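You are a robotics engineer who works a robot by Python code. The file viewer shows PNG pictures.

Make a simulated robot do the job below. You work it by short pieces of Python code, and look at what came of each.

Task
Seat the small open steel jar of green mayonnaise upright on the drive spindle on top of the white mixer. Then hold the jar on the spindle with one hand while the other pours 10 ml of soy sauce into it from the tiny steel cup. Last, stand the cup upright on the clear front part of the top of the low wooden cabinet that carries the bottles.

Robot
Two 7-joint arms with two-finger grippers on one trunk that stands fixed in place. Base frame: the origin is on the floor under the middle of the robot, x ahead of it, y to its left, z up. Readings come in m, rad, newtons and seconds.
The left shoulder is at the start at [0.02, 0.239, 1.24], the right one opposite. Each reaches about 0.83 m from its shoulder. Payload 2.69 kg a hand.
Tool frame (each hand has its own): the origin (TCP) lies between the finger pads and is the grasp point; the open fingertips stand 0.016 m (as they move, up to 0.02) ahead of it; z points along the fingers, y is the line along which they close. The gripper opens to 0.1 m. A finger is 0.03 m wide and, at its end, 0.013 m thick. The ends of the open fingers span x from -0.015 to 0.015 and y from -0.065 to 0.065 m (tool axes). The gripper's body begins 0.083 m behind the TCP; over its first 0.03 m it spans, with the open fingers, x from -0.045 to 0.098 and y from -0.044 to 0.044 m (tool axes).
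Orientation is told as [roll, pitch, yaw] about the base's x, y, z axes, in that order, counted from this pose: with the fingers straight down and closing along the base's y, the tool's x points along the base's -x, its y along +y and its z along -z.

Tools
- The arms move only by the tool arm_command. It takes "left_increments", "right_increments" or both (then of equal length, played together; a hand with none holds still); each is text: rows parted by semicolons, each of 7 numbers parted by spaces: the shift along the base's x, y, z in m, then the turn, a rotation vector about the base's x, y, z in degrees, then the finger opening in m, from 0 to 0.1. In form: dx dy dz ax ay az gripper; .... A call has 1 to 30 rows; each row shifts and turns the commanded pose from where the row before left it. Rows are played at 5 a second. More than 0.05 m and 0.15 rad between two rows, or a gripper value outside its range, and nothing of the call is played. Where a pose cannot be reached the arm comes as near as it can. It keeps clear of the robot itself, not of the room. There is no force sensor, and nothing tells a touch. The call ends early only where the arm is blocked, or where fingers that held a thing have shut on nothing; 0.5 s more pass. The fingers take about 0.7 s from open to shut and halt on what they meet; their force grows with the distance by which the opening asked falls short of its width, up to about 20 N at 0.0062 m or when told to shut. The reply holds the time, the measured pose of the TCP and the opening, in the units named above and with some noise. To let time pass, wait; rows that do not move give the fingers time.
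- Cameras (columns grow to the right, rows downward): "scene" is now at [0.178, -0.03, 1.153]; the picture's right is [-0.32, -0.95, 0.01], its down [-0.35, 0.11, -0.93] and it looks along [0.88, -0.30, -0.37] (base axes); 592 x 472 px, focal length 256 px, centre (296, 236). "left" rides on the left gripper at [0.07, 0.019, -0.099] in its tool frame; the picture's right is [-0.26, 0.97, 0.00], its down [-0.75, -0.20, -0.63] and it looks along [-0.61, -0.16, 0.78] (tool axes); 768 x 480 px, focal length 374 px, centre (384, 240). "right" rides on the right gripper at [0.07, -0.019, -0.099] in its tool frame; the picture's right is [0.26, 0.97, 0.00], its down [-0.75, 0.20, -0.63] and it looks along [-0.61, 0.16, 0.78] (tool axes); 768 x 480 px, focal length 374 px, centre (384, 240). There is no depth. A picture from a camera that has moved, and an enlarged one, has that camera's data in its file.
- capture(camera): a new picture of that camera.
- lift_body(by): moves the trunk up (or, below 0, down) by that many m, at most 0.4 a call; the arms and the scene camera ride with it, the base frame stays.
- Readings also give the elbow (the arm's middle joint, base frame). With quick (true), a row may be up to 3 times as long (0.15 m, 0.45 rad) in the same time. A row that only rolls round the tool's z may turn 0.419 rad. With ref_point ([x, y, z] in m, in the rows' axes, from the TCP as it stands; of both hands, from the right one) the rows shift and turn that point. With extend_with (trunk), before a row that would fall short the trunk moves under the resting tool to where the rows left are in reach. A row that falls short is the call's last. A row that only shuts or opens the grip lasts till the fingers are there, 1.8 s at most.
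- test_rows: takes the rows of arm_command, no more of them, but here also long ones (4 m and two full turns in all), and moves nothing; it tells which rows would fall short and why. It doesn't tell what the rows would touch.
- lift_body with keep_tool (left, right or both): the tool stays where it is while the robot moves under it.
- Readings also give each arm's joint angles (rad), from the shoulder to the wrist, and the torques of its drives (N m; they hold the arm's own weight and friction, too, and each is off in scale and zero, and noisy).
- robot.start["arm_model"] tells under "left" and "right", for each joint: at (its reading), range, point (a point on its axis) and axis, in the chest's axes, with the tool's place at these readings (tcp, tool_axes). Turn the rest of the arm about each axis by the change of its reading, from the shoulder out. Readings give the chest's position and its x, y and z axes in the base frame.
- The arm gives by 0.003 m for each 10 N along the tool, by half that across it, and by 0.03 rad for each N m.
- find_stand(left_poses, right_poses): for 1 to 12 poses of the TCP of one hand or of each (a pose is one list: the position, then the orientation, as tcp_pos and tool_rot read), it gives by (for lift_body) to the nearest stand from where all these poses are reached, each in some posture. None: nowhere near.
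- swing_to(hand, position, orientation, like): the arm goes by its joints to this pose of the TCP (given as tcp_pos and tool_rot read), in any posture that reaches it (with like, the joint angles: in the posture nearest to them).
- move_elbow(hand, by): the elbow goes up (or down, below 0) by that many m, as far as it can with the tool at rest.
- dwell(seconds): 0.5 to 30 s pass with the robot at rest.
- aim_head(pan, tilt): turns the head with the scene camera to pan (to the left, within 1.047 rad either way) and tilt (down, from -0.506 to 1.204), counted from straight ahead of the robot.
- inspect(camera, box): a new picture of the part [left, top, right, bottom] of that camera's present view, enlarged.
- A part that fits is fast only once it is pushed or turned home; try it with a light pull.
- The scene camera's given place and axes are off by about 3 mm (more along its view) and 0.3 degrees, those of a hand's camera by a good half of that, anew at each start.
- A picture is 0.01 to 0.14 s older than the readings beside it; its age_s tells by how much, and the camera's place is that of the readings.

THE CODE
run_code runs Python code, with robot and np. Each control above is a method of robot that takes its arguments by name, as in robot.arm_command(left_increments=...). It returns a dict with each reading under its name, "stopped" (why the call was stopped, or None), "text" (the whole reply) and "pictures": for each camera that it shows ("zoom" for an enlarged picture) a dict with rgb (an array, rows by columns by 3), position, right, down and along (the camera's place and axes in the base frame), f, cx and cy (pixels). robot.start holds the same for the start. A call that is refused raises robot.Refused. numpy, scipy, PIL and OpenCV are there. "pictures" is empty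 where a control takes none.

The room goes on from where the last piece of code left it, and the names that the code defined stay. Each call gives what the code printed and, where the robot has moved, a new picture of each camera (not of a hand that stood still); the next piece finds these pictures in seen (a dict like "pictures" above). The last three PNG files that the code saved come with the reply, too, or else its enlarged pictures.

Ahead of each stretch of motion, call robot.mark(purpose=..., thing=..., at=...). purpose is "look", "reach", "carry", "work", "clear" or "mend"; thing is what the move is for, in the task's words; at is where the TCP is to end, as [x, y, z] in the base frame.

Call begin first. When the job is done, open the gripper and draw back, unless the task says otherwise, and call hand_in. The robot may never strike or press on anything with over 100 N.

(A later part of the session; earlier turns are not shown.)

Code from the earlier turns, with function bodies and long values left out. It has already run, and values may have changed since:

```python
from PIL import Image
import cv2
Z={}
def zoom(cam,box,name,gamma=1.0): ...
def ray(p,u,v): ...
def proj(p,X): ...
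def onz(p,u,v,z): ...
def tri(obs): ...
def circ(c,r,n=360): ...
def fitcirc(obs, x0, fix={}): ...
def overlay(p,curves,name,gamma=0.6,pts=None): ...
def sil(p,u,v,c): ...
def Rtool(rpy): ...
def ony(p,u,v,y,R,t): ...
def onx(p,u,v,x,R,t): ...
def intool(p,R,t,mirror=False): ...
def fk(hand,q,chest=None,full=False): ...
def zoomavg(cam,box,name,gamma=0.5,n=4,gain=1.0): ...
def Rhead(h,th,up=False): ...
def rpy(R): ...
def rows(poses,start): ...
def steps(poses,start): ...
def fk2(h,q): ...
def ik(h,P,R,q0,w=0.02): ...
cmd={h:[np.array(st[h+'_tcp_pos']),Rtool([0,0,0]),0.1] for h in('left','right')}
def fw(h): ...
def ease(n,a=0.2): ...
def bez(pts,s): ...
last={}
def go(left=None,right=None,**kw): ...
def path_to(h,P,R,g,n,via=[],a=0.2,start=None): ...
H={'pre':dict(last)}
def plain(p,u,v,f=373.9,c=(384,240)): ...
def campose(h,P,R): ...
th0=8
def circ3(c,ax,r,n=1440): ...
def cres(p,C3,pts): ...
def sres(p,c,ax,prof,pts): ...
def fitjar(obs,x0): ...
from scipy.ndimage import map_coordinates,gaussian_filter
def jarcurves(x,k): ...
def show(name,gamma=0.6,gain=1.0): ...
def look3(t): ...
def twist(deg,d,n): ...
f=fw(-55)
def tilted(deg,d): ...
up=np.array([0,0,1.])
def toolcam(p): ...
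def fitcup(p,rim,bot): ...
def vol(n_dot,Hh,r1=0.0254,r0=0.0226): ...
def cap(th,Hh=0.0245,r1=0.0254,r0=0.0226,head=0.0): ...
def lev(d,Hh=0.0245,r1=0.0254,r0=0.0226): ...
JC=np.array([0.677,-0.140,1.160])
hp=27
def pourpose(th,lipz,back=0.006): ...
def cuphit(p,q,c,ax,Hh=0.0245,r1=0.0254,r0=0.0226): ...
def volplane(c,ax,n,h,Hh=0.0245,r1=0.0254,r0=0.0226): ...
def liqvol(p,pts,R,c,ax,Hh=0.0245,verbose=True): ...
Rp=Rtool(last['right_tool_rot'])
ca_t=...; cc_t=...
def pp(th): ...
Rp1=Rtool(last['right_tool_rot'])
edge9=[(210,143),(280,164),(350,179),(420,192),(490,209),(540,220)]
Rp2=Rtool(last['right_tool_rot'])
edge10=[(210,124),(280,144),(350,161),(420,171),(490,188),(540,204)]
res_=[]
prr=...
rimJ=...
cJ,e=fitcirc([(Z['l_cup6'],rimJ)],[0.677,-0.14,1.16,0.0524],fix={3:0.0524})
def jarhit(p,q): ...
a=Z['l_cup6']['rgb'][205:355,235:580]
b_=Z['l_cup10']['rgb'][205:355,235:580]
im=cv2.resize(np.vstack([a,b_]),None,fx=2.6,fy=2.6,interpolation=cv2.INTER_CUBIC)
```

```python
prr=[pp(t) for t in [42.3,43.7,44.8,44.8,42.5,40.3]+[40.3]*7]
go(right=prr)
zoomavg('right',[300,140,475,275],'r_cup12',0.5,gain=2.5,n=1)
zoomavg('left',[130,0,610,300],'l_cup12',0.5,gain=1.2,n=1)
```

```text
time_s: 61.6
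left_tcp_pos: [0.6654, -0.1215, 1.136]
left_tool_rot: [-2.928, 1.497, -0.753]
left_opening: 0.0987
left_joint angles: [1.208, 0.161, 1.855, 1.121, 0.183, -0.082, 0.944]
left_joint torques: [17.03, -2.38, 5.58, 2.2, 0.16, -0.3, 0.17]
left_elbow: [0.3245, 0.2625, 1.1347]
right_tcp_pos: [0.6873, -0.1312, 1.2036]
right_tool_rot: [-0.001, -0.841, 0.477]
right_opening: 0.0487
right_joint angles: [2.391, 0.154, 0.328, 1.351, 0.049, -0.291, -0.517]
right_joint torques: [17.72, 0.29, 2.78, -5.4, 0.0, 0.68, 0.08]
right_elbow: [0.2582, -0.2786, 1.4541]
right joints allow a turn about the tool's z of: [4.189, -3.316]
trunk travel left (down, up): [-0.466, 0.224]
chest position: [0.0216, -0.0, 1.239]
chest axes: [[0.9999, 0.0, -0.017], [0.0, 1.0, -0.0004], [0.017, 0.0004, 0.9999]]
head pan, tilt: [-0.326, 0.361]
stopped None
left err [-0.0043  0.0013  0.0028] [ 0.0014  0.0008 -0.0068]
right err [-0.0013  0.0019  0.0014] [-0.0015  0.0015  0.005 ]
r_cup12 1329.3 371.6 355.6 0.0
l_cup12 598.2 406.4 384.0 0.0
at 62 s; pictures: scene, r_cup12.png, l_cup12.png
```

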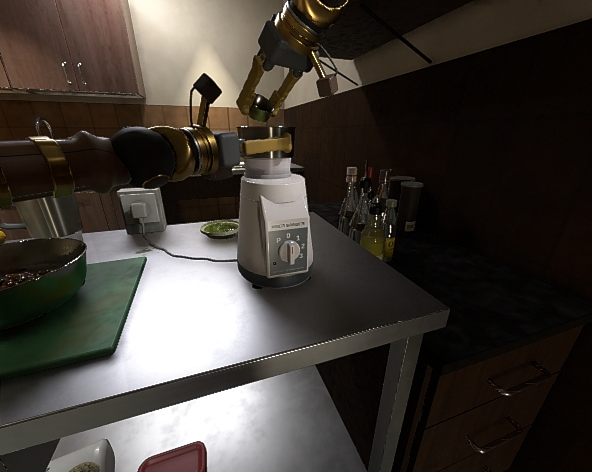

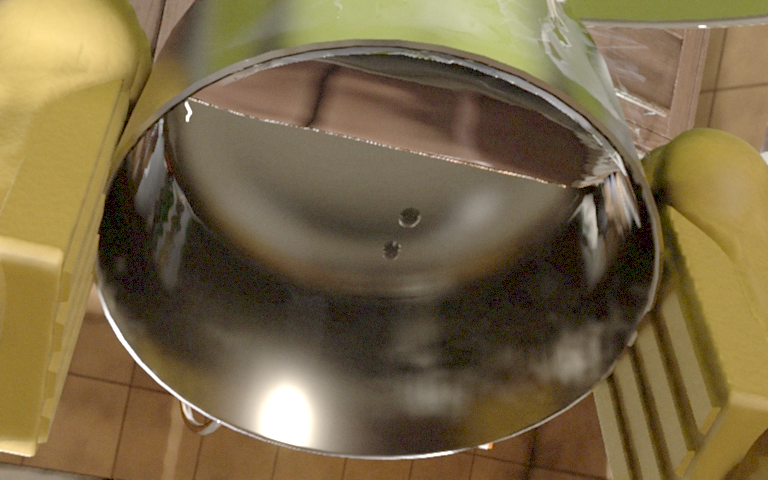

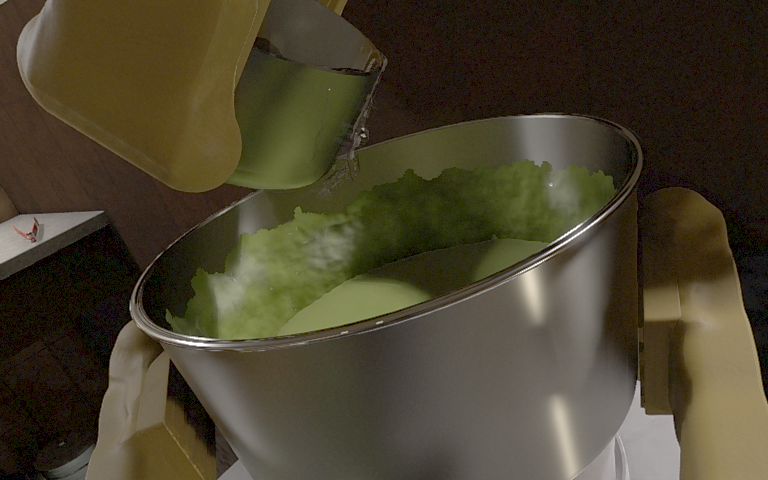

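```python
H['pp3']=dict(last)
Rp3=Rtool(last['right_tool_rot'])
edge12=[(210,106),(280,123),(350,138),(420,153),(490,168),(540,180)]
res_=[]
for Hh in(0.0235,0.0245):
    V1=liqvol(Z['r_cup12'],edge12,Rp3,cc_t,ca_t,Hh)
    V0=liqvol(Z['r_cup6'],[(243,295),(275,328),(330,357),(400,368),(460,360),(510,338),(535,312)],Rp,cc_t,ca_t,Hh,False);print('   poured',round(V0-V1,2));res_.append(V0-V1)
if np.mean(res_)>9.0:
    prr=[pp(t) for t in [39.3,37.5,34.5,31,27.5,24.3,21.3,18.5,16.3,14.8,14,14,14]]
    go(right=prr)
    zoomavg('right',[335,35,425,115],'r_nut1',0.7,n=2)
    zoomavg('right',[300,140,475,275],'r_cup13',0.5,gain=2.5,n=3)
```

```text
depth [np.float64(23.5), np.float64(23.5), np.float64(23.5), np.float64(23.5), np.float64(23.5), np.float64(23.5)] rad [np.float64(18.1), np.float64(10.8), np.float64(3.6), np.float64(5.1), np.float64(12.7), np.float64(18.4)] over lip [ 0.2  0.2  0.  -0.1 -0.2 -0.2]
tilt 40.56 H 0.0235 V 9.16
tilt 14.2 H 0.0235 V 19.05
   poured 9.89
 depth [np.float64(24.5), np.float64(24.5), np.float64(24.5), np.float64(24.5), np.float64(24.5), np.float64(24.5)] rad [np.float64(18.2), np.float64(10.9), np.float64(4.0), np.float64(5.7), np.float64(13.1), np.float64(18.8)] over lip [-0.1 -0.1 -0.2 -0.4 -0.5 -0.5]
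tilt 40.56 H 0.0245 V 9.77
tilt 14.2 H 0.0245 V 20.66
   poured 10.88
time_s: 64.9
left_tcp_pos: [0.6654, -0.1215, 1.136]
left_tool_rot: [-2.929, 1.495, -0.754]
left_opening: 0.0987
left_joint angles: [1.208, 0.161, 1.857, 1.121, 0.183, -0.08, 0.942]
left_joint torques: [16.87, -1.96, 5.63, 2.36, 0.17, -0.31, 0.14]
left_elbow: [0.3245, 0.2625, 1.1347]
right_tcp_pos: [0.6662, -0.1358, 1.2064]
right_tool_rot: [0.001, -0.379, 0.473]
right_opening: 0.0487
right_joint angles: [2.293, -0.042, 0.188, 0.906, 0.009, -1.014, -0.342]
right_joint torques: [18.88, 0.7, 0.51, -6.01, -0.04, 0.3, 0.16]
right_elbow: [0.2809, -0.2197, 1.4297]
right joints allow a turn about the tool's z of: [3.491, -2.793]
trunk travel left (down, up): [-0.466, 0.224]
chest position: [0.0217, -0.0, 1.239]
chest axes: [[0.9999, 0.0, -0.0171], [0.0, 1.0, -0.0004], [0.0171, 0.0004, 0.9999]]
head pan, tilt: [-0.326, 0.361]
stopped None
left err [-0.0043  0.0013  0.0028] [-0.     -0.0006 -0.0068]
right err [-0.0036  0.0011  0.0006] [-0.0014  0.0049  0.0021]
r_nut1 2243.2 408.0 1230.0 1.796640353732639
r_cup13 1329.3 371.6 355.6 1.1643363716567654
at 65 s; pictures: scene, right, r_nut1.png, r_cup13.png
```

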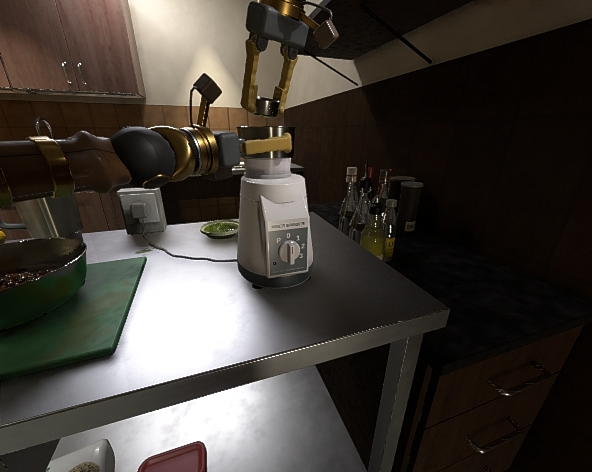

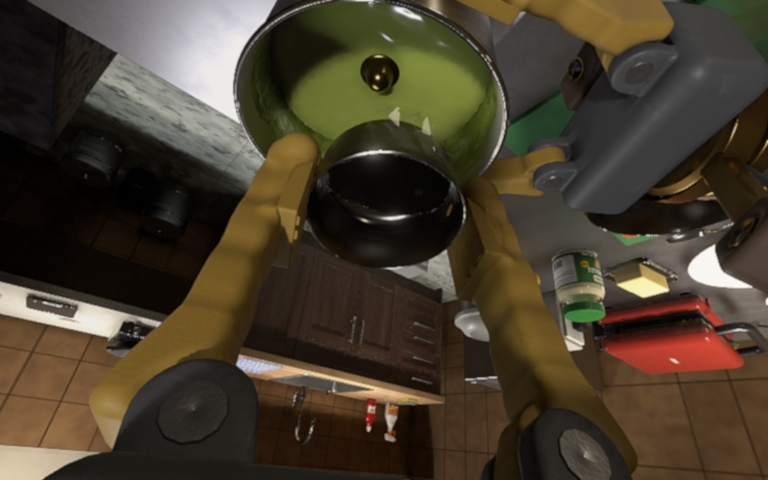

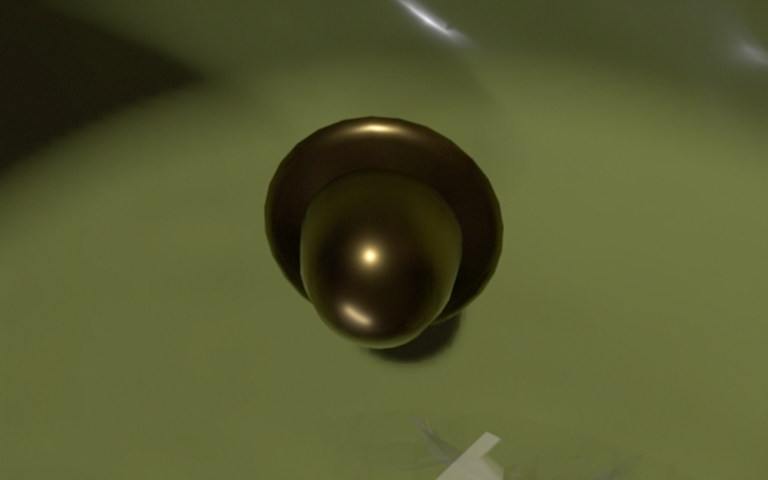

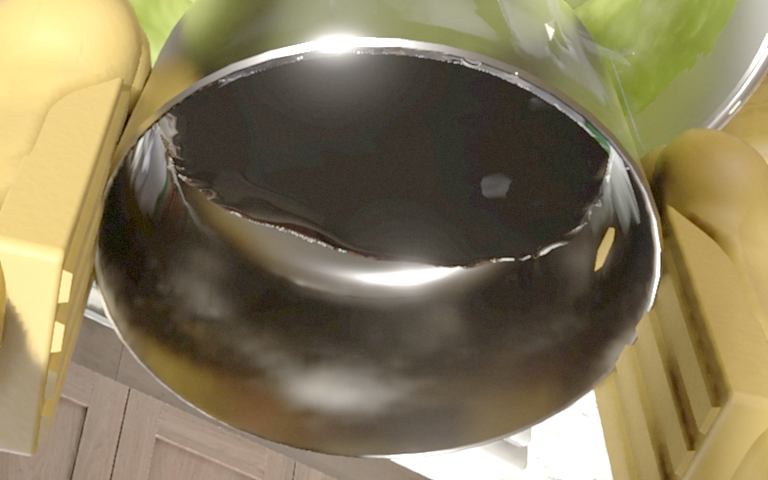

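```python
H['pp4']=dict(last)
Rp4=Rtool(last['right_tool_rot'])
for Hh in(0.0235,0.0245):
    V0=liqvol(Z['r_cup7'],[(150,192),(185,246),(250,288),(320,313),(400,324),(500,307),(550,290),(595,263),(618,222)],Rp,cc_t,ca_t,Hh)
    V1=liqvol(Z['r_cup13'],[(170,155),(188,183),(250,220),(320,243),(400,261),(500,261),(550,249),(585,226),(603,185)],Rp4,cc_t,ca_t,Hh)
    print('  poured',round(V0-V1,2))
zoomavg('scene',[240,88,300,136],'s_cup13',0.5,gain=1.5,n=2)
zoomavg('scene',[425,345,475,385],'s_cabc',0.4,gain=2,n=6)
zoomavg('scene',[375,165,455,275],'s_salt',0.4,gain=2,n=6)
```

```text
depth [np.float64(14.8), np.float64(16.2), np.float64(17.8), np.float64(18.2), np.float64(17.6), np.float64(16.6), np.float64(14.8), np.float64(12.3), np.float64(11.7)] rad [np.float64(23.6), np.float64(23.5), np.float64(23.3), np.float64(23.2), np.float64(23.3), np.float64(23.4), np.float64(23.6), np.float64(23.9), np.float64(24.0)] over lip [-6.1 -5.6 -5.8 -5.7 -5.5 -6.3 -5.9 -5.3 -6.2]
tilt 14.2 H 0.0235 V 18.99
 depth [np.float64(22.2), np.float64(23.4), np.float64(23.5), np.float64(23.5), np.float64(23.5), np.float64(23.0), np.float64(20.0), np.float64(17.9), np.float64(18.2)] rad [np.float64(22.8), np.float64(22.6), np.float64(19.7), np.float64(17.7), np.float64(18.9), np.float64(22.7), np.float64(23.0), np.float64(23.3), np.float64(23.2)] over lip [-13.1 -13.3 -12.6 -12.3 -12.4 -12.9 -11.4 -10.8 -12.4]
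tilt 14.09 H 0.0235 V 7.43
  poured 11.57
 depth [np.float64(15.0), np.float64(16.3), np.float64(17.9), np.float64(18.2), np.float64(17.7), np.float64(16.7), np.float64(14.9), np.float64(12.4), np.float64(11.8)] rad [np.float64(23.7), np.float64(23.5), np.float64(23.4), np.float64(23.3), np.float64(23.4), np.float64(23.5), np.float64(23.7), np.float64(24.0), np.float64(24.0)] over lip [-6.2 -5.6 -5.8 -5.7 -5.6 -6.3 -6.  -5.4 -6.4]
tilt 14.2 H 0.0245 V 20.59
 depth [np.float64(22.5), np.float64(23.6), np.float64(24.5), np.float64(24.5), np.float64(24.5), np.float64(23.1), np.float64(20.1), np.float64(18.0), np.float64(18.4)] rad [np.float64(22.8), np.float64(22.7), np.float64(20.4), np.float64(18.5), np.float64(19.8), np.float64(22.8), np.float64(23.1), np.float64(23.3), np.float64(23.3)] over lip [-13.3 -13.4 -13.3 -13.1 -13.1 -13.  -11.5 -10.9 -12.6]
tilt 14.09 H 0.0245 V 8.46
  poured 12.13
s_cup13 2522.7 551.7 1455.3 0.4070981733852497
s_cabc 3027.3 -1521.2 -1286.2 0.6728411314165413
s_salt 1100.8 -214.6 304.7 0.6662303781717727
at 65 s; pictures: s_cup13.png, s_cabc.png, s_salt.png
```

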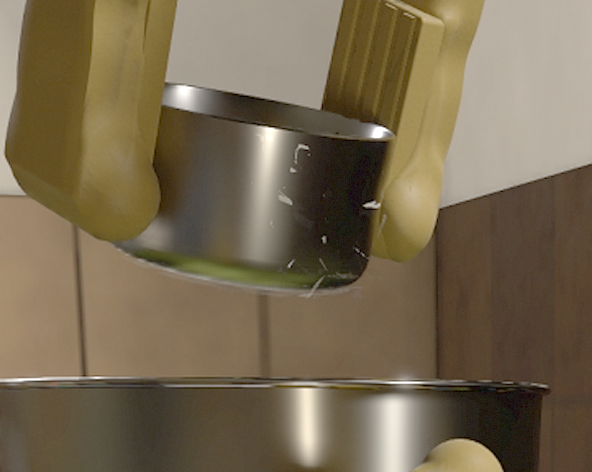

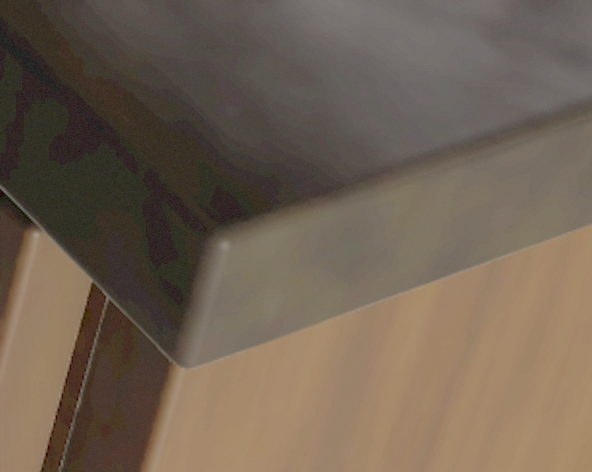

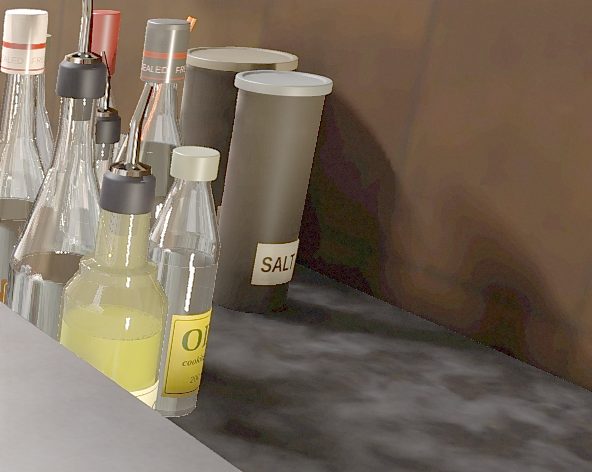

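```python
o,d=ray(Z['s_salt'],255,313);cs_=np.array([0.9646,-0.7634]);t_=(np.linalg.norm(cs_-o[:2])-0.037)/np.linalg.norm(d[:2]);print('salt base',(o+t_*d).round(3))
hc=-8;Rcab=Rhead(hc,th0-0.2);CAB=np.array([0.52,-0.565])
P0=cmd['right'][0];Pe=np.r_[CAB,0.90];prr=[]
for s in ease(24,0.3):
    w=np.clip(1-s/0.4,0,1)
    prr.append((bez([P0,[0.585,-0.20,1.225],[0.52,-0.42,1.22],[*CAB,1.06],Pe],s),Rhead(hp+(hc-hp)*s,th0-0.2*s+14*w**1.2),0.043))
for a in prr[::2]: print(a[0].round(3),np.linalg.norm(a[0][:2]-JC[:2]).round(3))
PL,RL,g=cmd['left']
PL1=PL-0.0018*f+0.0008*up
pl=[(PL,RL,g)]*9+[(PL-0.001*f+0.0005*up,RL,g),(PL1,RL,0.1),(PL1,RL,0.1),(PL1,RL,0.1),(PL1,RL,0.1)]
pl+=[(PL1-0.11*f*s,RL,0.1) for s in (1-np.cos(np.pi*np.arange(1,11)/10))/2]
t=robot.test_rows(left_increments=rows(pl+[pl[-1]],cmd['left']),right_increments=rows(prr+[(np.r_[CAB,0.785],Rcab,0.043)],cmd['right']))['text'];print(t,steps(prr,cmd['right']))
if t.startswith('every'):
    robot.mark(purpose='carry',thing='tiny steel cup to the clear front part of the low wooden cabinet',at=[*CAB.tolist(),0.80])
    go(left=pl,right=prr)
    zoomavg('scene',[230,106,305,188],'s_f2',0.6,n=2)
    zoomavg('right',[0,0,768,480],'r_cabA',0.5,gain=2,n=6)
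    zoomavg('scene',[420,230,592,380],'s_cabA',0.45,gain=2,n=6)
```

```text
salt base [ 0.931 -0.745  0.772]
[ 0.667 -0.139  1.206] 0.01
[ 0.655 -0.15   1.209] 0.024
[ 0.634 -0.175  1.212] 0.055
[ 0.606 -0.221  1.211] 0.107
[ 0.577 -0.287  1.201] 0.178
[ 0.555 -0.358  1.177] 0.25
[ 0.538 -0.426  1.14 ] 0.318
[ 0.528 -0.485  1.089] 0.376
[ 0.522 -0.531  1.027] 0.42
[ 0.52  -0.555  0.97 ] 0.443
[ 0.52  -0.563  0.928] 0.451
[ 0.52  -0.565  0.905] 0.453
every row is in reach [0.0397 0.0511]
time_s: 71.6
left_tcp_pos: [0.6021, -0.03, 1.1362]
left_tool_rot: [-2.904, 1.499, -0.725]
left_opening: 0.0999
left_joint angles: [1.08, 0.517, 1.927, 1.62, 0.19, 0.047, 0.925]
left_joint torques: [16.33, -0.1, 7.72, 2.56, -0.04, -0.72, 0.01]
left_elbow: [0.2842, 0.3747, 1.1089]
right_tcp_pos: [0.5167, -0.5653, 0.8999]
right_tool_rot: [0.003, -0.133, -0.14]
right_opening: 0.0487
right_joint angles: [1.908, 0.654, -0.087, 1.03, -0.063, -0.681, -0.473]
right_joint torques: [16.78, -4.28, 0.84, -4.32, -0.08, 0.17, 0.04]
right_elbow: [0.273, -0.4374, 1.2966]
left joints allow a turn about the tool's z of: [6.283, -4.712]
right joints allow a turn about the tool's z of: [3.84, -2.793]
trunk travel left (down, up): [-0.466, 0.224]
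chest position: [0.0221, -0.0005, 1.239]
chest axes: [[0.9998, 0.0, -0.0174], [0.0, 1.0, 0.0001], [0.0174, -0.0001, 0.9998]]
head pan, tilt: [-0.326, 0.361]
stopped None
left err [-0.0034  0.0012  0.0022] [ 0.004   0.0011 -0.0027]
right err [-0.0033 -0.0003 -0.0001] [0.0034 0.0027 0.    ]
s_f2 1476.7 460.0 748.3 0.40632336520842877
r_cabA 373.9 384.0 240.0 1.3204478410745968
s_cabA 807.3 -339.4 18.9 0.6721515720569684
at 72 s; pictures: scene, right, left, s_f2.png, r_cabA.png, s_cabA.png
```

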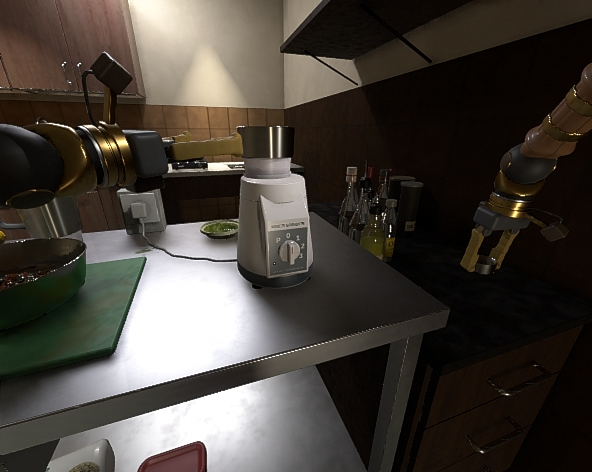

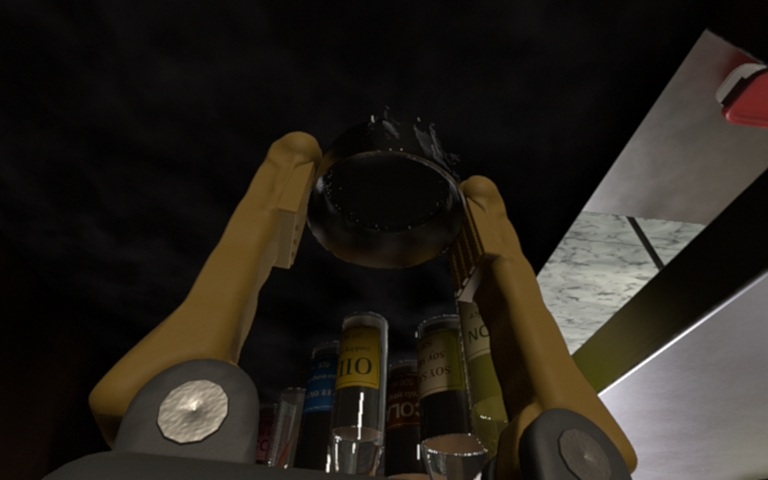

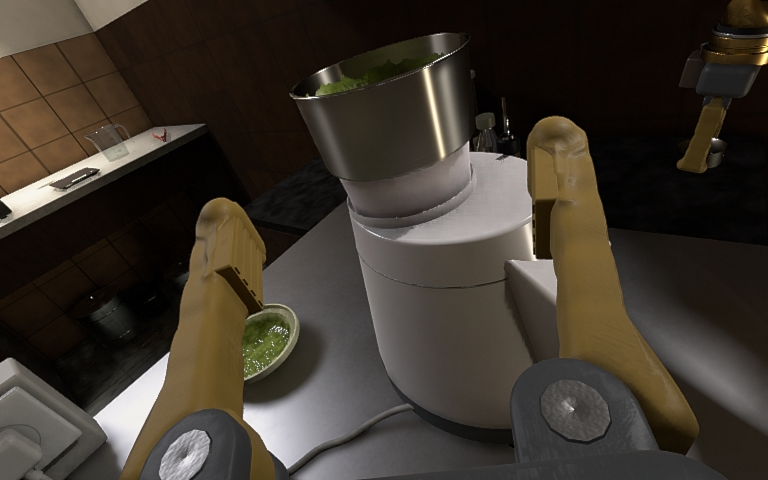

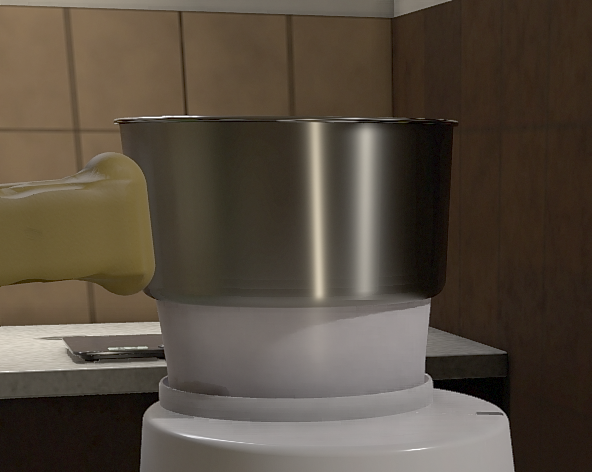

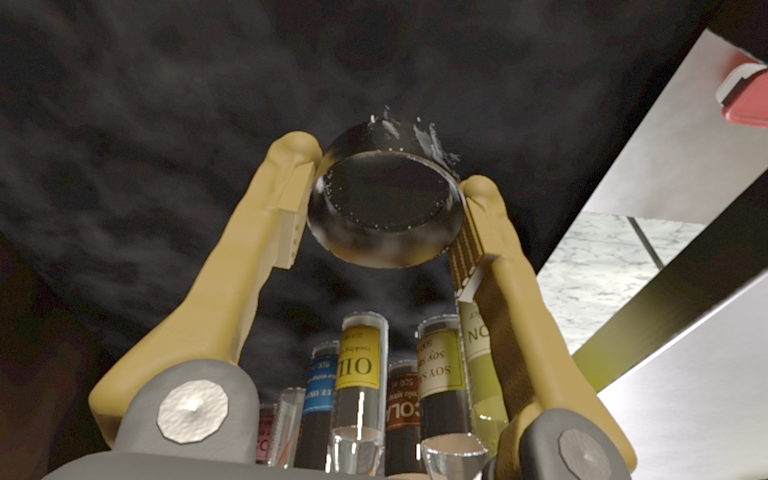

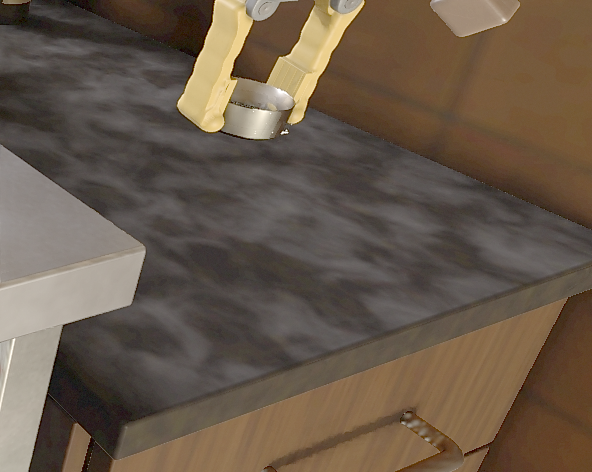

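```python
H['cabA']=dict(last)
def sweep(pa,pb,zs,xr,yr,maska=None,maskb=None,shift=3,res=0.002):
    xs=np.arange(*xr,res);ys=np.arange(*yr,res);X,Y=np.meshgrid(xs,ys,indexing='ij');out=[]
    ga=gaussian_filter(np.log(pa['rgb'].mean(2)+2),1.2);gb=gaussian_filter(np.log(pb['rgb'].mean(2)+2),1.2)
    for z in zs:
        W=np.stack([X.ravel(),Y.ravel(),np.full(X.size,z)],1);I=[];M=[]
        for p,g_,mk in((pa,ga,maska),(pb,gb,maskb)):
            q=proj(p,W);m=(q[:,0]>2)&(q[:,0]<g_.shape[1]-3)&(q[:,1]>2)&(q[:,1]<g_.shape[0]-3)
            if mk is not None: m&=map_coordinates(mk,[q[:,1],q[:,0]],order=0)>0
            a=map_coordinates(g_,[q[:,1],q[:,0]],order=1).reshape(X.shape);m=m.reshape(X.shape).astype(float)
            a=(a-gaussian_filter(a*m,6)/(gaussian_filter(m,6)+1e-6));I.append(a);M.append(m)
        m=M[0]*M[1]>0
        out.append(np.corrcoef(I[0][m],I[1][m])[0,1])
    out=np.array(out);return zs[np.argmax(out)],out.max(),out
mk=np.ones((480,768),np.uint8)
cv2.fillPoly(mk,[np.array([(40,480),(70,380),(170,280),(265,115),(340,110),(380,95),(450,110),(510,170),(540,230),(690,10),(768,0),(768,480)])],0)
zs=np.arange(0.75,0.80,0.001)
print(sweep(Z['r_cabA'],Z['s_cab2'],zs,(0.47,0.68),(-0.85,-0.58),mk)[:2])
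mk2=np.ones((472,592),np.uint8);mk2[:145,170:370]=0
print(sweep(Z['r_cabA'],Z['s_cabA'],zs,(0.47,0.72),(-0.85,-0.58),mk,mk2)[:2])
# where the scene camera sees the cup, against the readings
Pr=np.array(last['right_tcp_pos']);Rr3=Rtool(last['right_tool_rot'])
print(proj(Z['s_cabA'],Pr+Rr3@cc_t))
zoomavg('right',[300,140,475,275],'r_cup14',0.5,gain=3,n=8)
zoomavg('scene',[465,250,505,282],'s_cup14',0.5,gain=1.5,n=4)
```

```text
(np.float64(0.769), np.float64(0.8450290450525152))
(np.float64(0.769), np.float64(0.8615333933459719))
[[240.244925   100.93481043]]
r_cup14 1329.3 371.6 355.6 1.5119380034974181
s_cup14 3784.1 -2491.8 -206.5 0.6109763872681047
at 72 s; pictures: r_cup14.png, s_cup14.png
```

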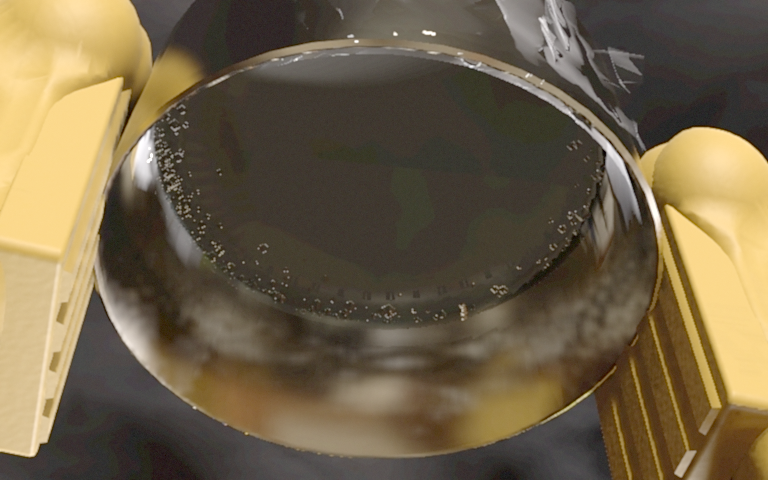

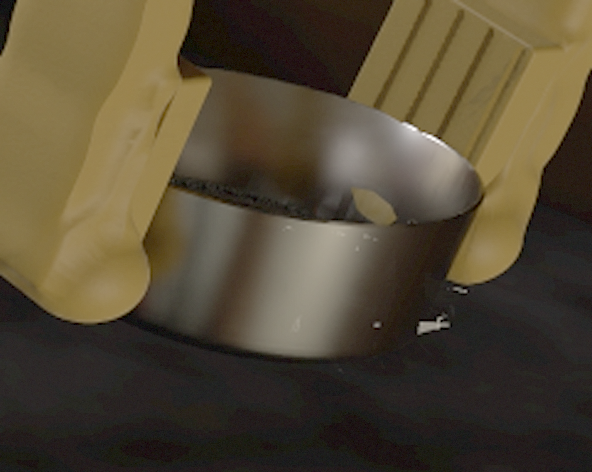

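```python
V1=liqvol(Z['r_cup14'],[(165,190),(205,255),(270,298),(340,319),(400,324),(470,313),(530,284),(580,235),(602,180)],Rr3,cc_t,ca_t,0.0245)
print('poured, level readings',21.35-V1)
prr=path_to('right',np.r_[CAB,0.807],Rcab,0.043,8,a=0.35)
go(right=prr)
zoomavg('right',[0,0,768,480],'r_cabB',0.5,gain=2,n=6)
zoomavg('scene',[430,275,510,340],'s_cabB',0.45,gain=2,n=4)
def nomcam(p,r):
    q=dict(p);q['position']=np.array(r['right_tcp_pos'])+Rtool(r['right_tool_rot'])@[0.07,-0.019,-0.099];return q
zs=np.arange(0.755,0.785,0.0005)
print(sweep(Z['r_cabA'],Z['r_cabB'],zs,(0.46,0.66),(-0.75,-0.42),mk,mk,res=0.0015)[:2],Z['r_cabB']['position'],nomcam(Z['r_cabB'],last)['position'])
print(sweep(nomcam(Z['r_cabA'],H['cabA']),nomcam(Z['r_cabB'],last),zs,(0.46,0.66),(-0.75,-0.42),mk,mk,res=0.0015)[:2])
print(sweep(nomcam(Z['r_cabB'],last),Z['s_cabA'],zs,(0.46,0.66),(-0.8,-0.56),mk,mk2)[:2])
```

```text
depth [np.float64(18.5), np.float64(17.8), np.float64(17.9), np.float64(18.0), np.float64(17.7), np.float64(17.4), np.float64(17.5), np.float64(17.8), np.float64(19.0)] rad [np.float64(23.3), np.float64(23.4), np.float64(23.4), np.float64(23.4), np.float64(23.4), np.float64(23.4), np.float64(23.4), np.float64(23.4), np.float64(23.2)] over lip [-18.3 -17.6 -17.8 -17.8 -17.6 -17.4 -17.5 -17.8 -19. ]
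tilt 0.33 H 0.0245 V 10.77
poured, level readings 10.576290530212434
time_s: 73.7
left_tcp_pos: [0.6022, -0.0302, 1.1361]
left_tool_rot: [-2.904, 1.496, -0.722]
left_opening: 0.0999
left_joint angles: [1.08, 0.517, 1.927, 1.618, 0.19, 0.047, 0.925]
left_joint torques: [15.88, -0.01, 8.02, 2.54, -0.04, -0.65, 0.02]
left_elbow: [0.2842, 0.3747, 1.1089]
right_tcp_pos: [0.518, -0.5619, 0.808]
right_tool_rot: [0.005, -0.131, -0.14]
right_opening: 0.0487
right_joint angles: [1.559, 0.642, 0.075, 0.766, 0.017, -0.668, -0.52]
right_joint torques: [16.11, -0.35, 0.86, -4.52, -0.01, 0.15, 0.07]
right_elbow: [0.278, -0.4318, 1.2046]
right joints allow a turn about the tool's z of: [3.665, -2.618]
trunk travel left (down, up): [-0.466, 0.224]
chest position: [0.0221, 0.0004, 1.2382]
chest axes: [[0.9998, 0.0, -0.0175], [0.0, 1.0, 0.0001], [0.0175, -0.0001, 0.9998]]
head pan, tilt: [-0.326, 0.361]
stopped None
left err [-0.0033  0.001   0.0021] [ 0.002  -0.0011  0.0003]
right err [-0.002   0.0031  0.001 ] [0.0056 0.0044 0.0003]
r_cabB 373.9 384.0 240.0 1.4228238417172971
s_cabB 1862.9 -967.5 -283.2 0.6126717724305103
(np.float64(0.755), np.float64(0.8204921352415812)) [ 0.4341 -0.57    0.895 ] [ 0.43376546 -0.56971689  0.89691254]
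(np.float64(0.7569999999999998), np.float64(0.8404732880759209))
(np.float64(0.7709999999999982), np.float64(0.5019281153145666))
at 74 s; pictures: scene, right, r_cabB.png, s_cabB.png
```

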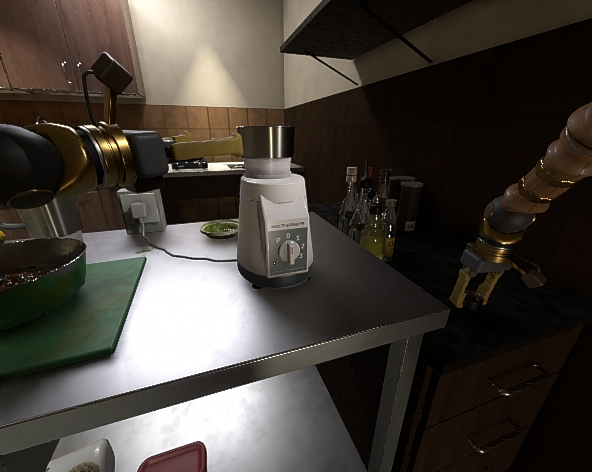

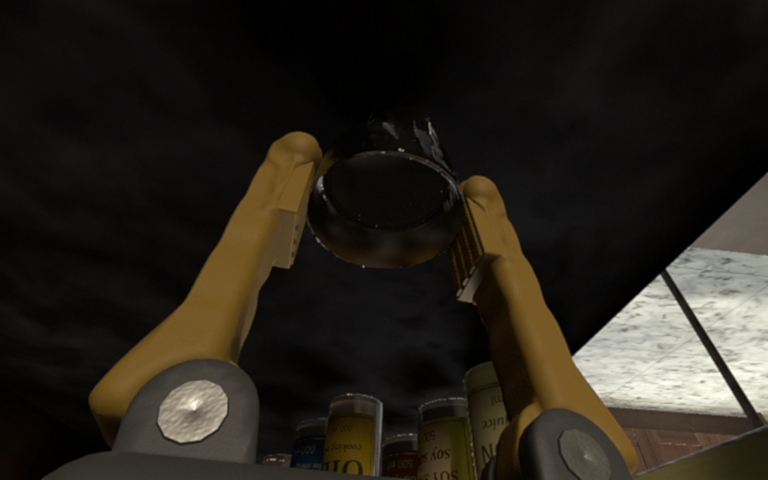

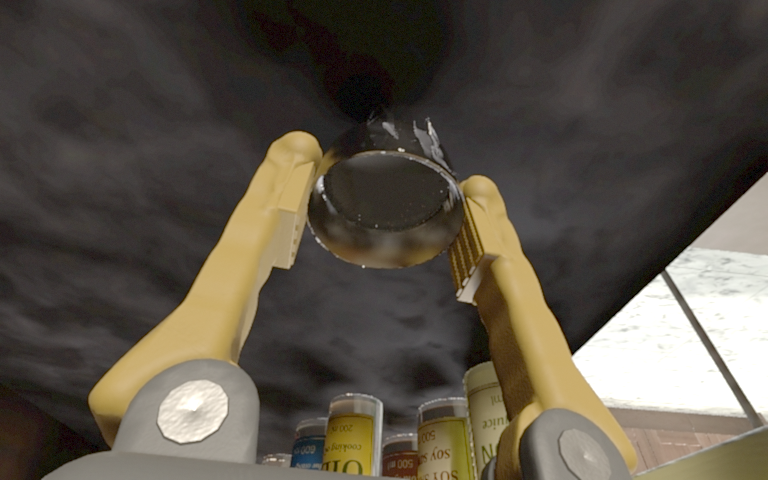

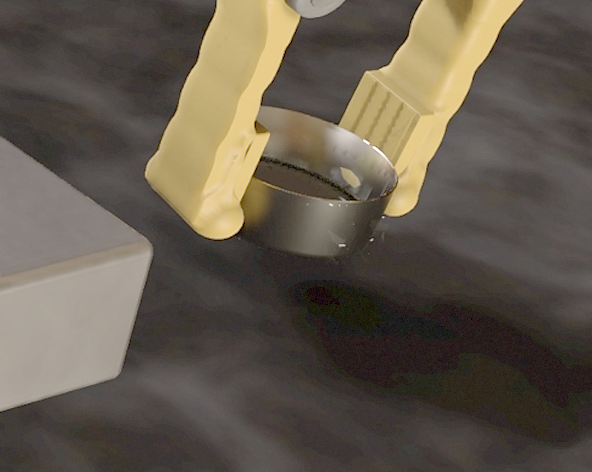

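```python
H['cabB']=dict(last)
from scipy.optimize import minimize
def refine(pa,pb,z0,xr,yr,ma,mb,res):
    def cost(x):
        q=dict(pb);q['position']=pb['position']+[x[1]*1e-3,x[2]*1e-3,0]
        return -sweep(pa,q,np.array([x[0]*1e-3]),xr,yr,ma,mb,res=res)[1]
    x0=np.array([z0*1e3,0,0]);s=minimize(cost,x0,method='Nelder-Mead',options=dict(initial_simplex=[x0,x0+[4,0,0],x0+[0,2,0],x0+[0,0,2]],xatol=0.1,fatol=1e-4))
    print(s.x.round(1),round(-s.fun,3))
A_=nomcam(Z['r_cabA'],H['cabA']);B_=nomcam(Z['r_cabB'],last)
mkB=mk.copy();mkB[:170,220:480]=0
for z0 in(0.757,0.77): refine(A_,B_,z0,(0.44,0.68),(-0.8,-0.42),mk,mkB,0.0015)
refine(A_,Z['s_cab2'],0.769,(0.44,0.68),(-0.85,-0.52),mk,None,0.002)
refine(A_,Z['s_cabA'],0.769,(0.44,0.72),(-0.85,-0.55),mk,mk2,0.002)
refine(B_,Z['s_cabA'],0.769,(0.44,0.68),(-0.8,-0.55),mkB,mk2,0.002)
refine(A_,Z['r_cab'],0.769,(0.46,0.6),(-0.75,-0.44),mk,None,0.002)
Pr=np.array(last['right_tcp_pos']);Rr3=Rtool(last['right_tool_rot'])
overlay(Z['s_cabB'],[circ(Pr+Rr3@cc_t,0.0259),circ(Pr+Rr3@cc_t-[0,0,0.0234],0.0233)],'o1',0.35)
```

```text
[ 7.579e+02 -4.000e-01 -1.600e+00] 0.926
[ 7.579e+02 -4.000e-01 -1.600e+00] 0.926
[748.3  -9.8  24.8] 0.796
[746.5 -10.6  26.3] 0.927
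[753.6  -5.5  17.6] 0.951
[ 7.592e+02 -7.000e-01 -2.100e+00] 0.468
at 74 s; pictures: o1.png
```

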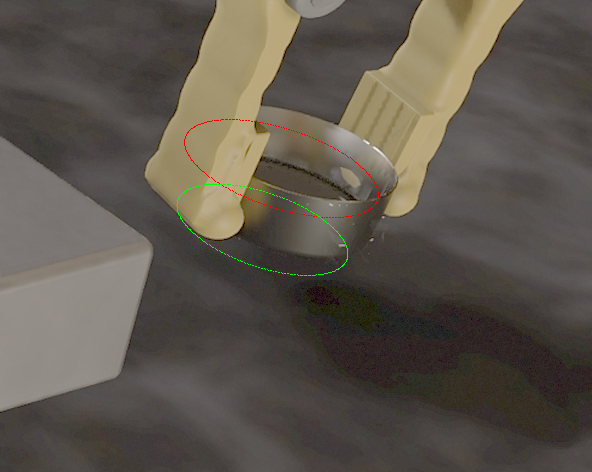

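```python
q=dict(Z['s_cabA']);k_=q['f']/Z['s_cabB']['f'];q['cx']+=17*k_;q['cy']-=16.5*k_
zs=np.arange(0.745,0.775,0.0005)
z1=sweep(B_,q,zs,(0.48,0.62),(-0.70,-0.55),mkB,mk2)[:2];z2=sweep(A_,q,zs,(0.46,0.62),(-0.70,-0.53),mk,mk2)[:2];print(z1,z2)
zc=np.mean([z1[0],z2[0],0.758,0.759]);print(zc)
if abs(z1[0]-0.758)<0.005:
    Pd=cmd['right'][0].copy();Pd[2]=zc+0.026+0.001-0.001
    prr=path_to('right',Pd,Rhead(hc,th0),0.043,6,a=0.35)
    t=robot.test_rows(right_increments=rows(prr+[(Pd-0.008*up,prr[-1][1],0.043)],cmd['right']))['text'];print(t)
    if t.startswith('every'):
        robot.mark(purpose='carry',thing='tiny steel cup to the clear front part of the low wooden cabinet',at=Pd.round(3).tolist())
        go(right=prr)
        zoomavg('scene',[430,280,510,345],'s_cabC',0.45,gain=2,n=4)
```

```text
(np.float64(0.7564999999999987), np.float64(0.9382326856903384)) (np.float64(0.7559999999999988), np.float64(0.7332178850569799))
0.7573749999999994
every row is in reach
time_s: 75.2
left_tcp_pos: [0.6018, -0.0299, 1.1364]
left_tool_rot: [-2.904, 1.496, -0.727]
left_opening: 0.0999
left_joint angles: [1.08, 0.517, 1.927, 1.618, 0.19, 0.047, 0.925]
left_joint torques: [16.16, 0.33, 8.08, 2.55, -0.03, -0.64, 0.0]
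left_elbow: [0.2842, 0.3747, 1.1089]
right_tcp_pos: [0.5167, -0.5642, 0.785]
right_tool_rot: [0.005, -0.133, -0.14]
right_opening: 0.0487
right_joint angles: [1.443, 0.63, 0.122, 0.642, 0.049, -0.7, -0.538]
right_joint torques: [14.95, 1.17, 0.86, -3.98, 0.04, 0.22, 0.1]
right_elbow: [0.2737, -0.4239, 1.1744]
right joints allow a turn about the tool's z of: [3.665, -2.618]
trunk travel left (down, up): [-0.466, 0.224]
chest position: [0.0216, 0.0008, 1.2382]
chest axes: [[0.9999, 0.0, -0.0171], [0.0, 1.0, -0.0002], [0.0171, 0.0002, 0.9999]]
head pan, tilt: [-0.326, 0.361]
stopped None
left err [-0.0037  0.0013  0.0024] [ 0.002  -0.0011 -0.0047]
right err [-0.0033  0.0008  0.0016] [0.0058 0.0059 0.0003]
s_cabC 1862.9 -967.5 -319.5 0.608471022555726
at 75 s; pictures: scene, right, s_cabC.png
```

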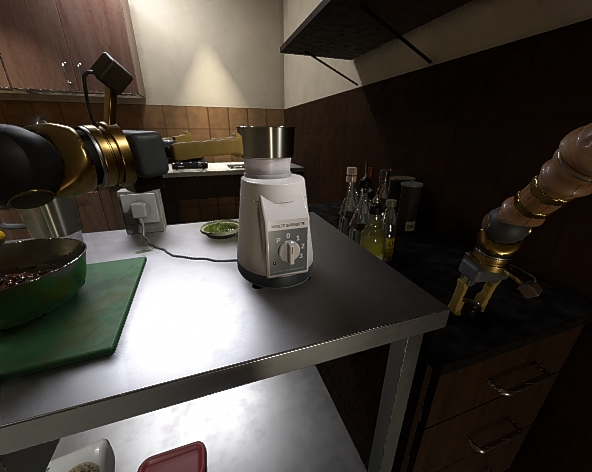

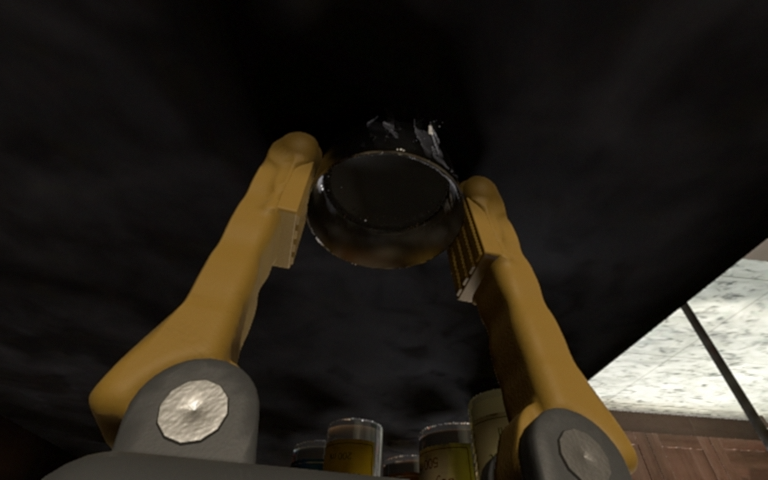

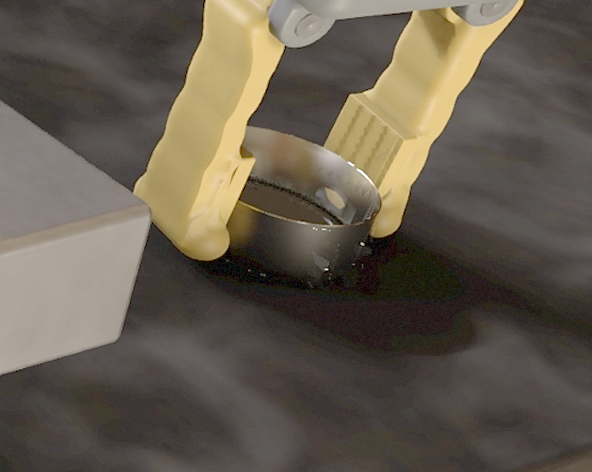

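```python
P0,R0,g=cmd['right']
r=go(right=[(P0-0.001*up,R0,g),(P0-0.0015*up,R0,g)])
if r['right_joint torques'][0]<14.4:
    P0=cmd['right'][0]
    Pup=np.array([0.48,-0.545,0.96])
    robot.mark(purpose='clear',thing='tiny steel cup',at=Pup.tolist())
    go(right=[(P0+0.0005*up,R0,0.052),(P0+0.001*up,R0,0.075)]+path_to('right',Pup,R0,0.075,10,via=[P0+0.06*up,P0+0.12*up],a=0.35,start=(P0+0.001*up,R0,0.075)))
    zoomavg('scene',[430,280,510,345],'s_cabD',0.45,gain=2,n=4)
    zoomavg('scene',[110,105,400,345],'s_end',0.6,n=2)
    zoomavg('right',[0,0,768,480],'r_cabD',0.5,gain=2,n=4)
```

```text
time_s: 75.7
left_tcp_pos: [0.6018, -0.0299, 1.1362]
left_tool_rot: [-2.908, 1.498, -0.726]
left_opening: 0.0999
left_joint angles: [1.079, 0.515, 1.927, 1.618, 0.19, 0.047, 0.925]
left_joint torques: [15.79, -0.28, 8.11, 3.11, -0.07, -0.54, 0.01]
left_elbow: [0.2842, 0.3747, 1.1089]
right_tcp_pos: [0.5166, -0.5642, 0.7848]
right_tool_rot: [0.005, -0.136, -0.14]
right_opening: 0.0487
right_joint angles: [1.445, 0.632, 0.122, 0.648, 0.049, -0.693, -0.539]
right_joint torques: [14.17, 0.81, 0.57, -2.71, -0.07, -0.11, 0.14]
right_elbow: [0.2737, -0.4239, 1.1744]
right joints allow a turn about the tool's z of: [3.665, -2.618]
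trunk travel left (down, up): [-0.466, 0.224]
chest position: [0.0216, 0.0008, 1.2382]
chest axes: [[0.9999, 0.0, -0.0171], [0.0, 1.0, -0.0002], [0.0171, 0.0002, 0.9999]]
head pan, tilt: [-0.326, 0.361]
stopped None
left err [-0.0037  0.0013  0.0022] [0.0031 0.0006 0.0002]
right err [-0.0034  0.0008  0.0029] [0.0054 0.0029 0.0003]
time_s: 79.5
left_tcp_pos: [0.6034, -0.0315, 1.1365]
left_tool_rot: [-2.908, 1.498, -0.728]
left_opening: 0.0999
left_joint angles: [1.079, 0.515, 1.927, 1.618, 0.19, 0.047, 0.923]
left_joint torques: [16.79, 0.83, 8.02, 2.93, -0.04, -0.56, 0.04]
left_elbow: [0.2856, 0.3703, 1.1092]
right_tcp_pos: [0.4777, -0.5445, 0.9604]
right_tool_rot: [0.002, -0.139, -0.136]
right_opening: 0.0748
right_joint angles: [2.241, 0.625, -0.26, 1.398, -0.122, -0.576, -0.431]
right_joint torques: [14.62, -7.24, 1.08, -3.57, -0.05, 0.15, 0.07]
right_elbow: [0.2397, -0.4332, 1.3742]
right joints allow a turn about the tool's z of: [4.189, -3.142]
trunk travel left (down, up): [-0.466, 0.224]
chest position: [0.0219, 0.0005, 1.2381]
chest axes: [[0.9998, 0.0001, -0.0173], [-0.0001, 1.0, 0.0], [0.0173, 0.0, 0.9998]]
head pan, tilt: [-0.326, 0.361]
stopped None
left err [-0.0021 -0.0003  0.0025] [ 0.0031  0.0006 -0.0018]
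right err [-0.0023  0.0005  0.0004] [0.002  0.0003 0.0039]
s_cabD 1862.9 -967.5 -319.5 0.6128971717977757
s_end 504.5 376.6 257.6 0.4046848755535196
r_cabD 373.9 384.0 240.0 1.65082693989491
at 79 s; pictures: scene, right, s_cabD.png, s_end.png, r_cabD.png
```

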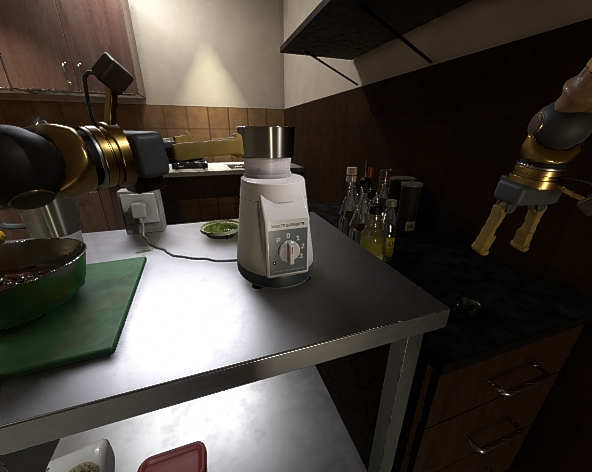

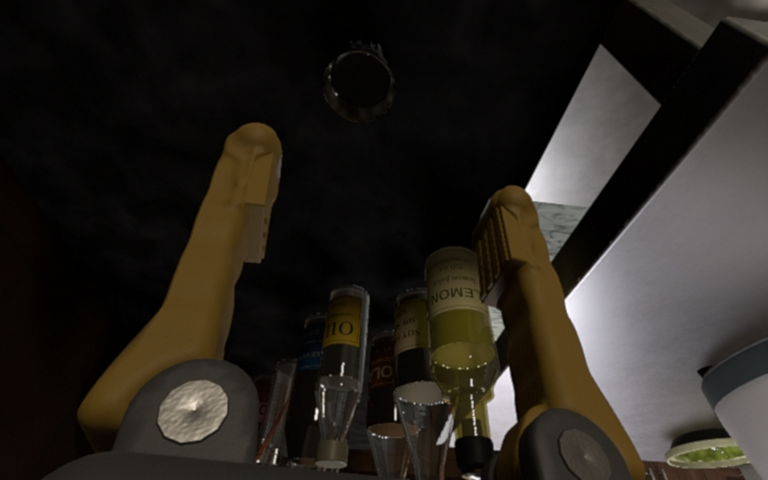

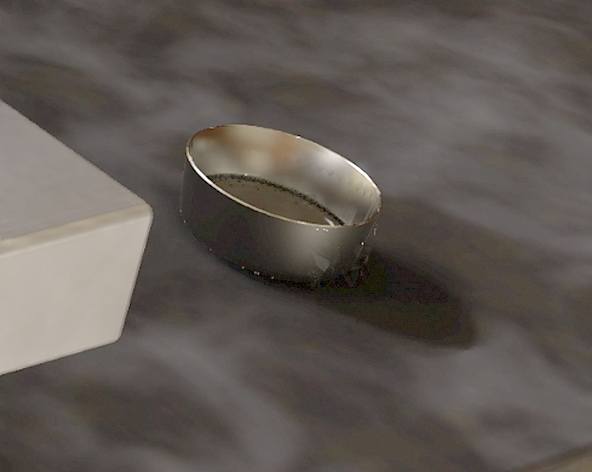

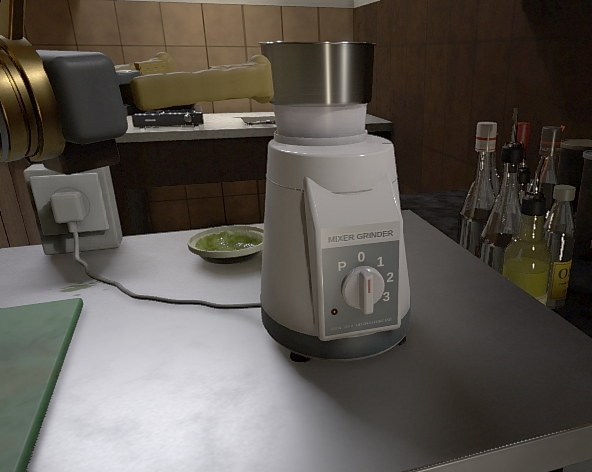

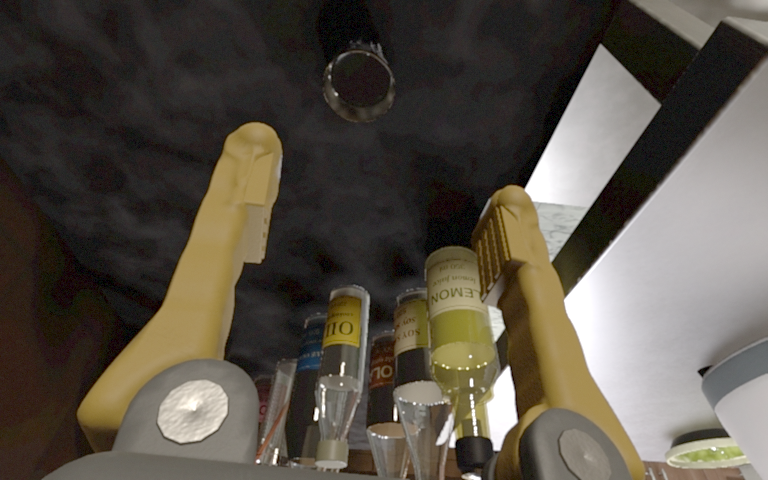

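Request:
hand_in()

```text
Handed in.
```

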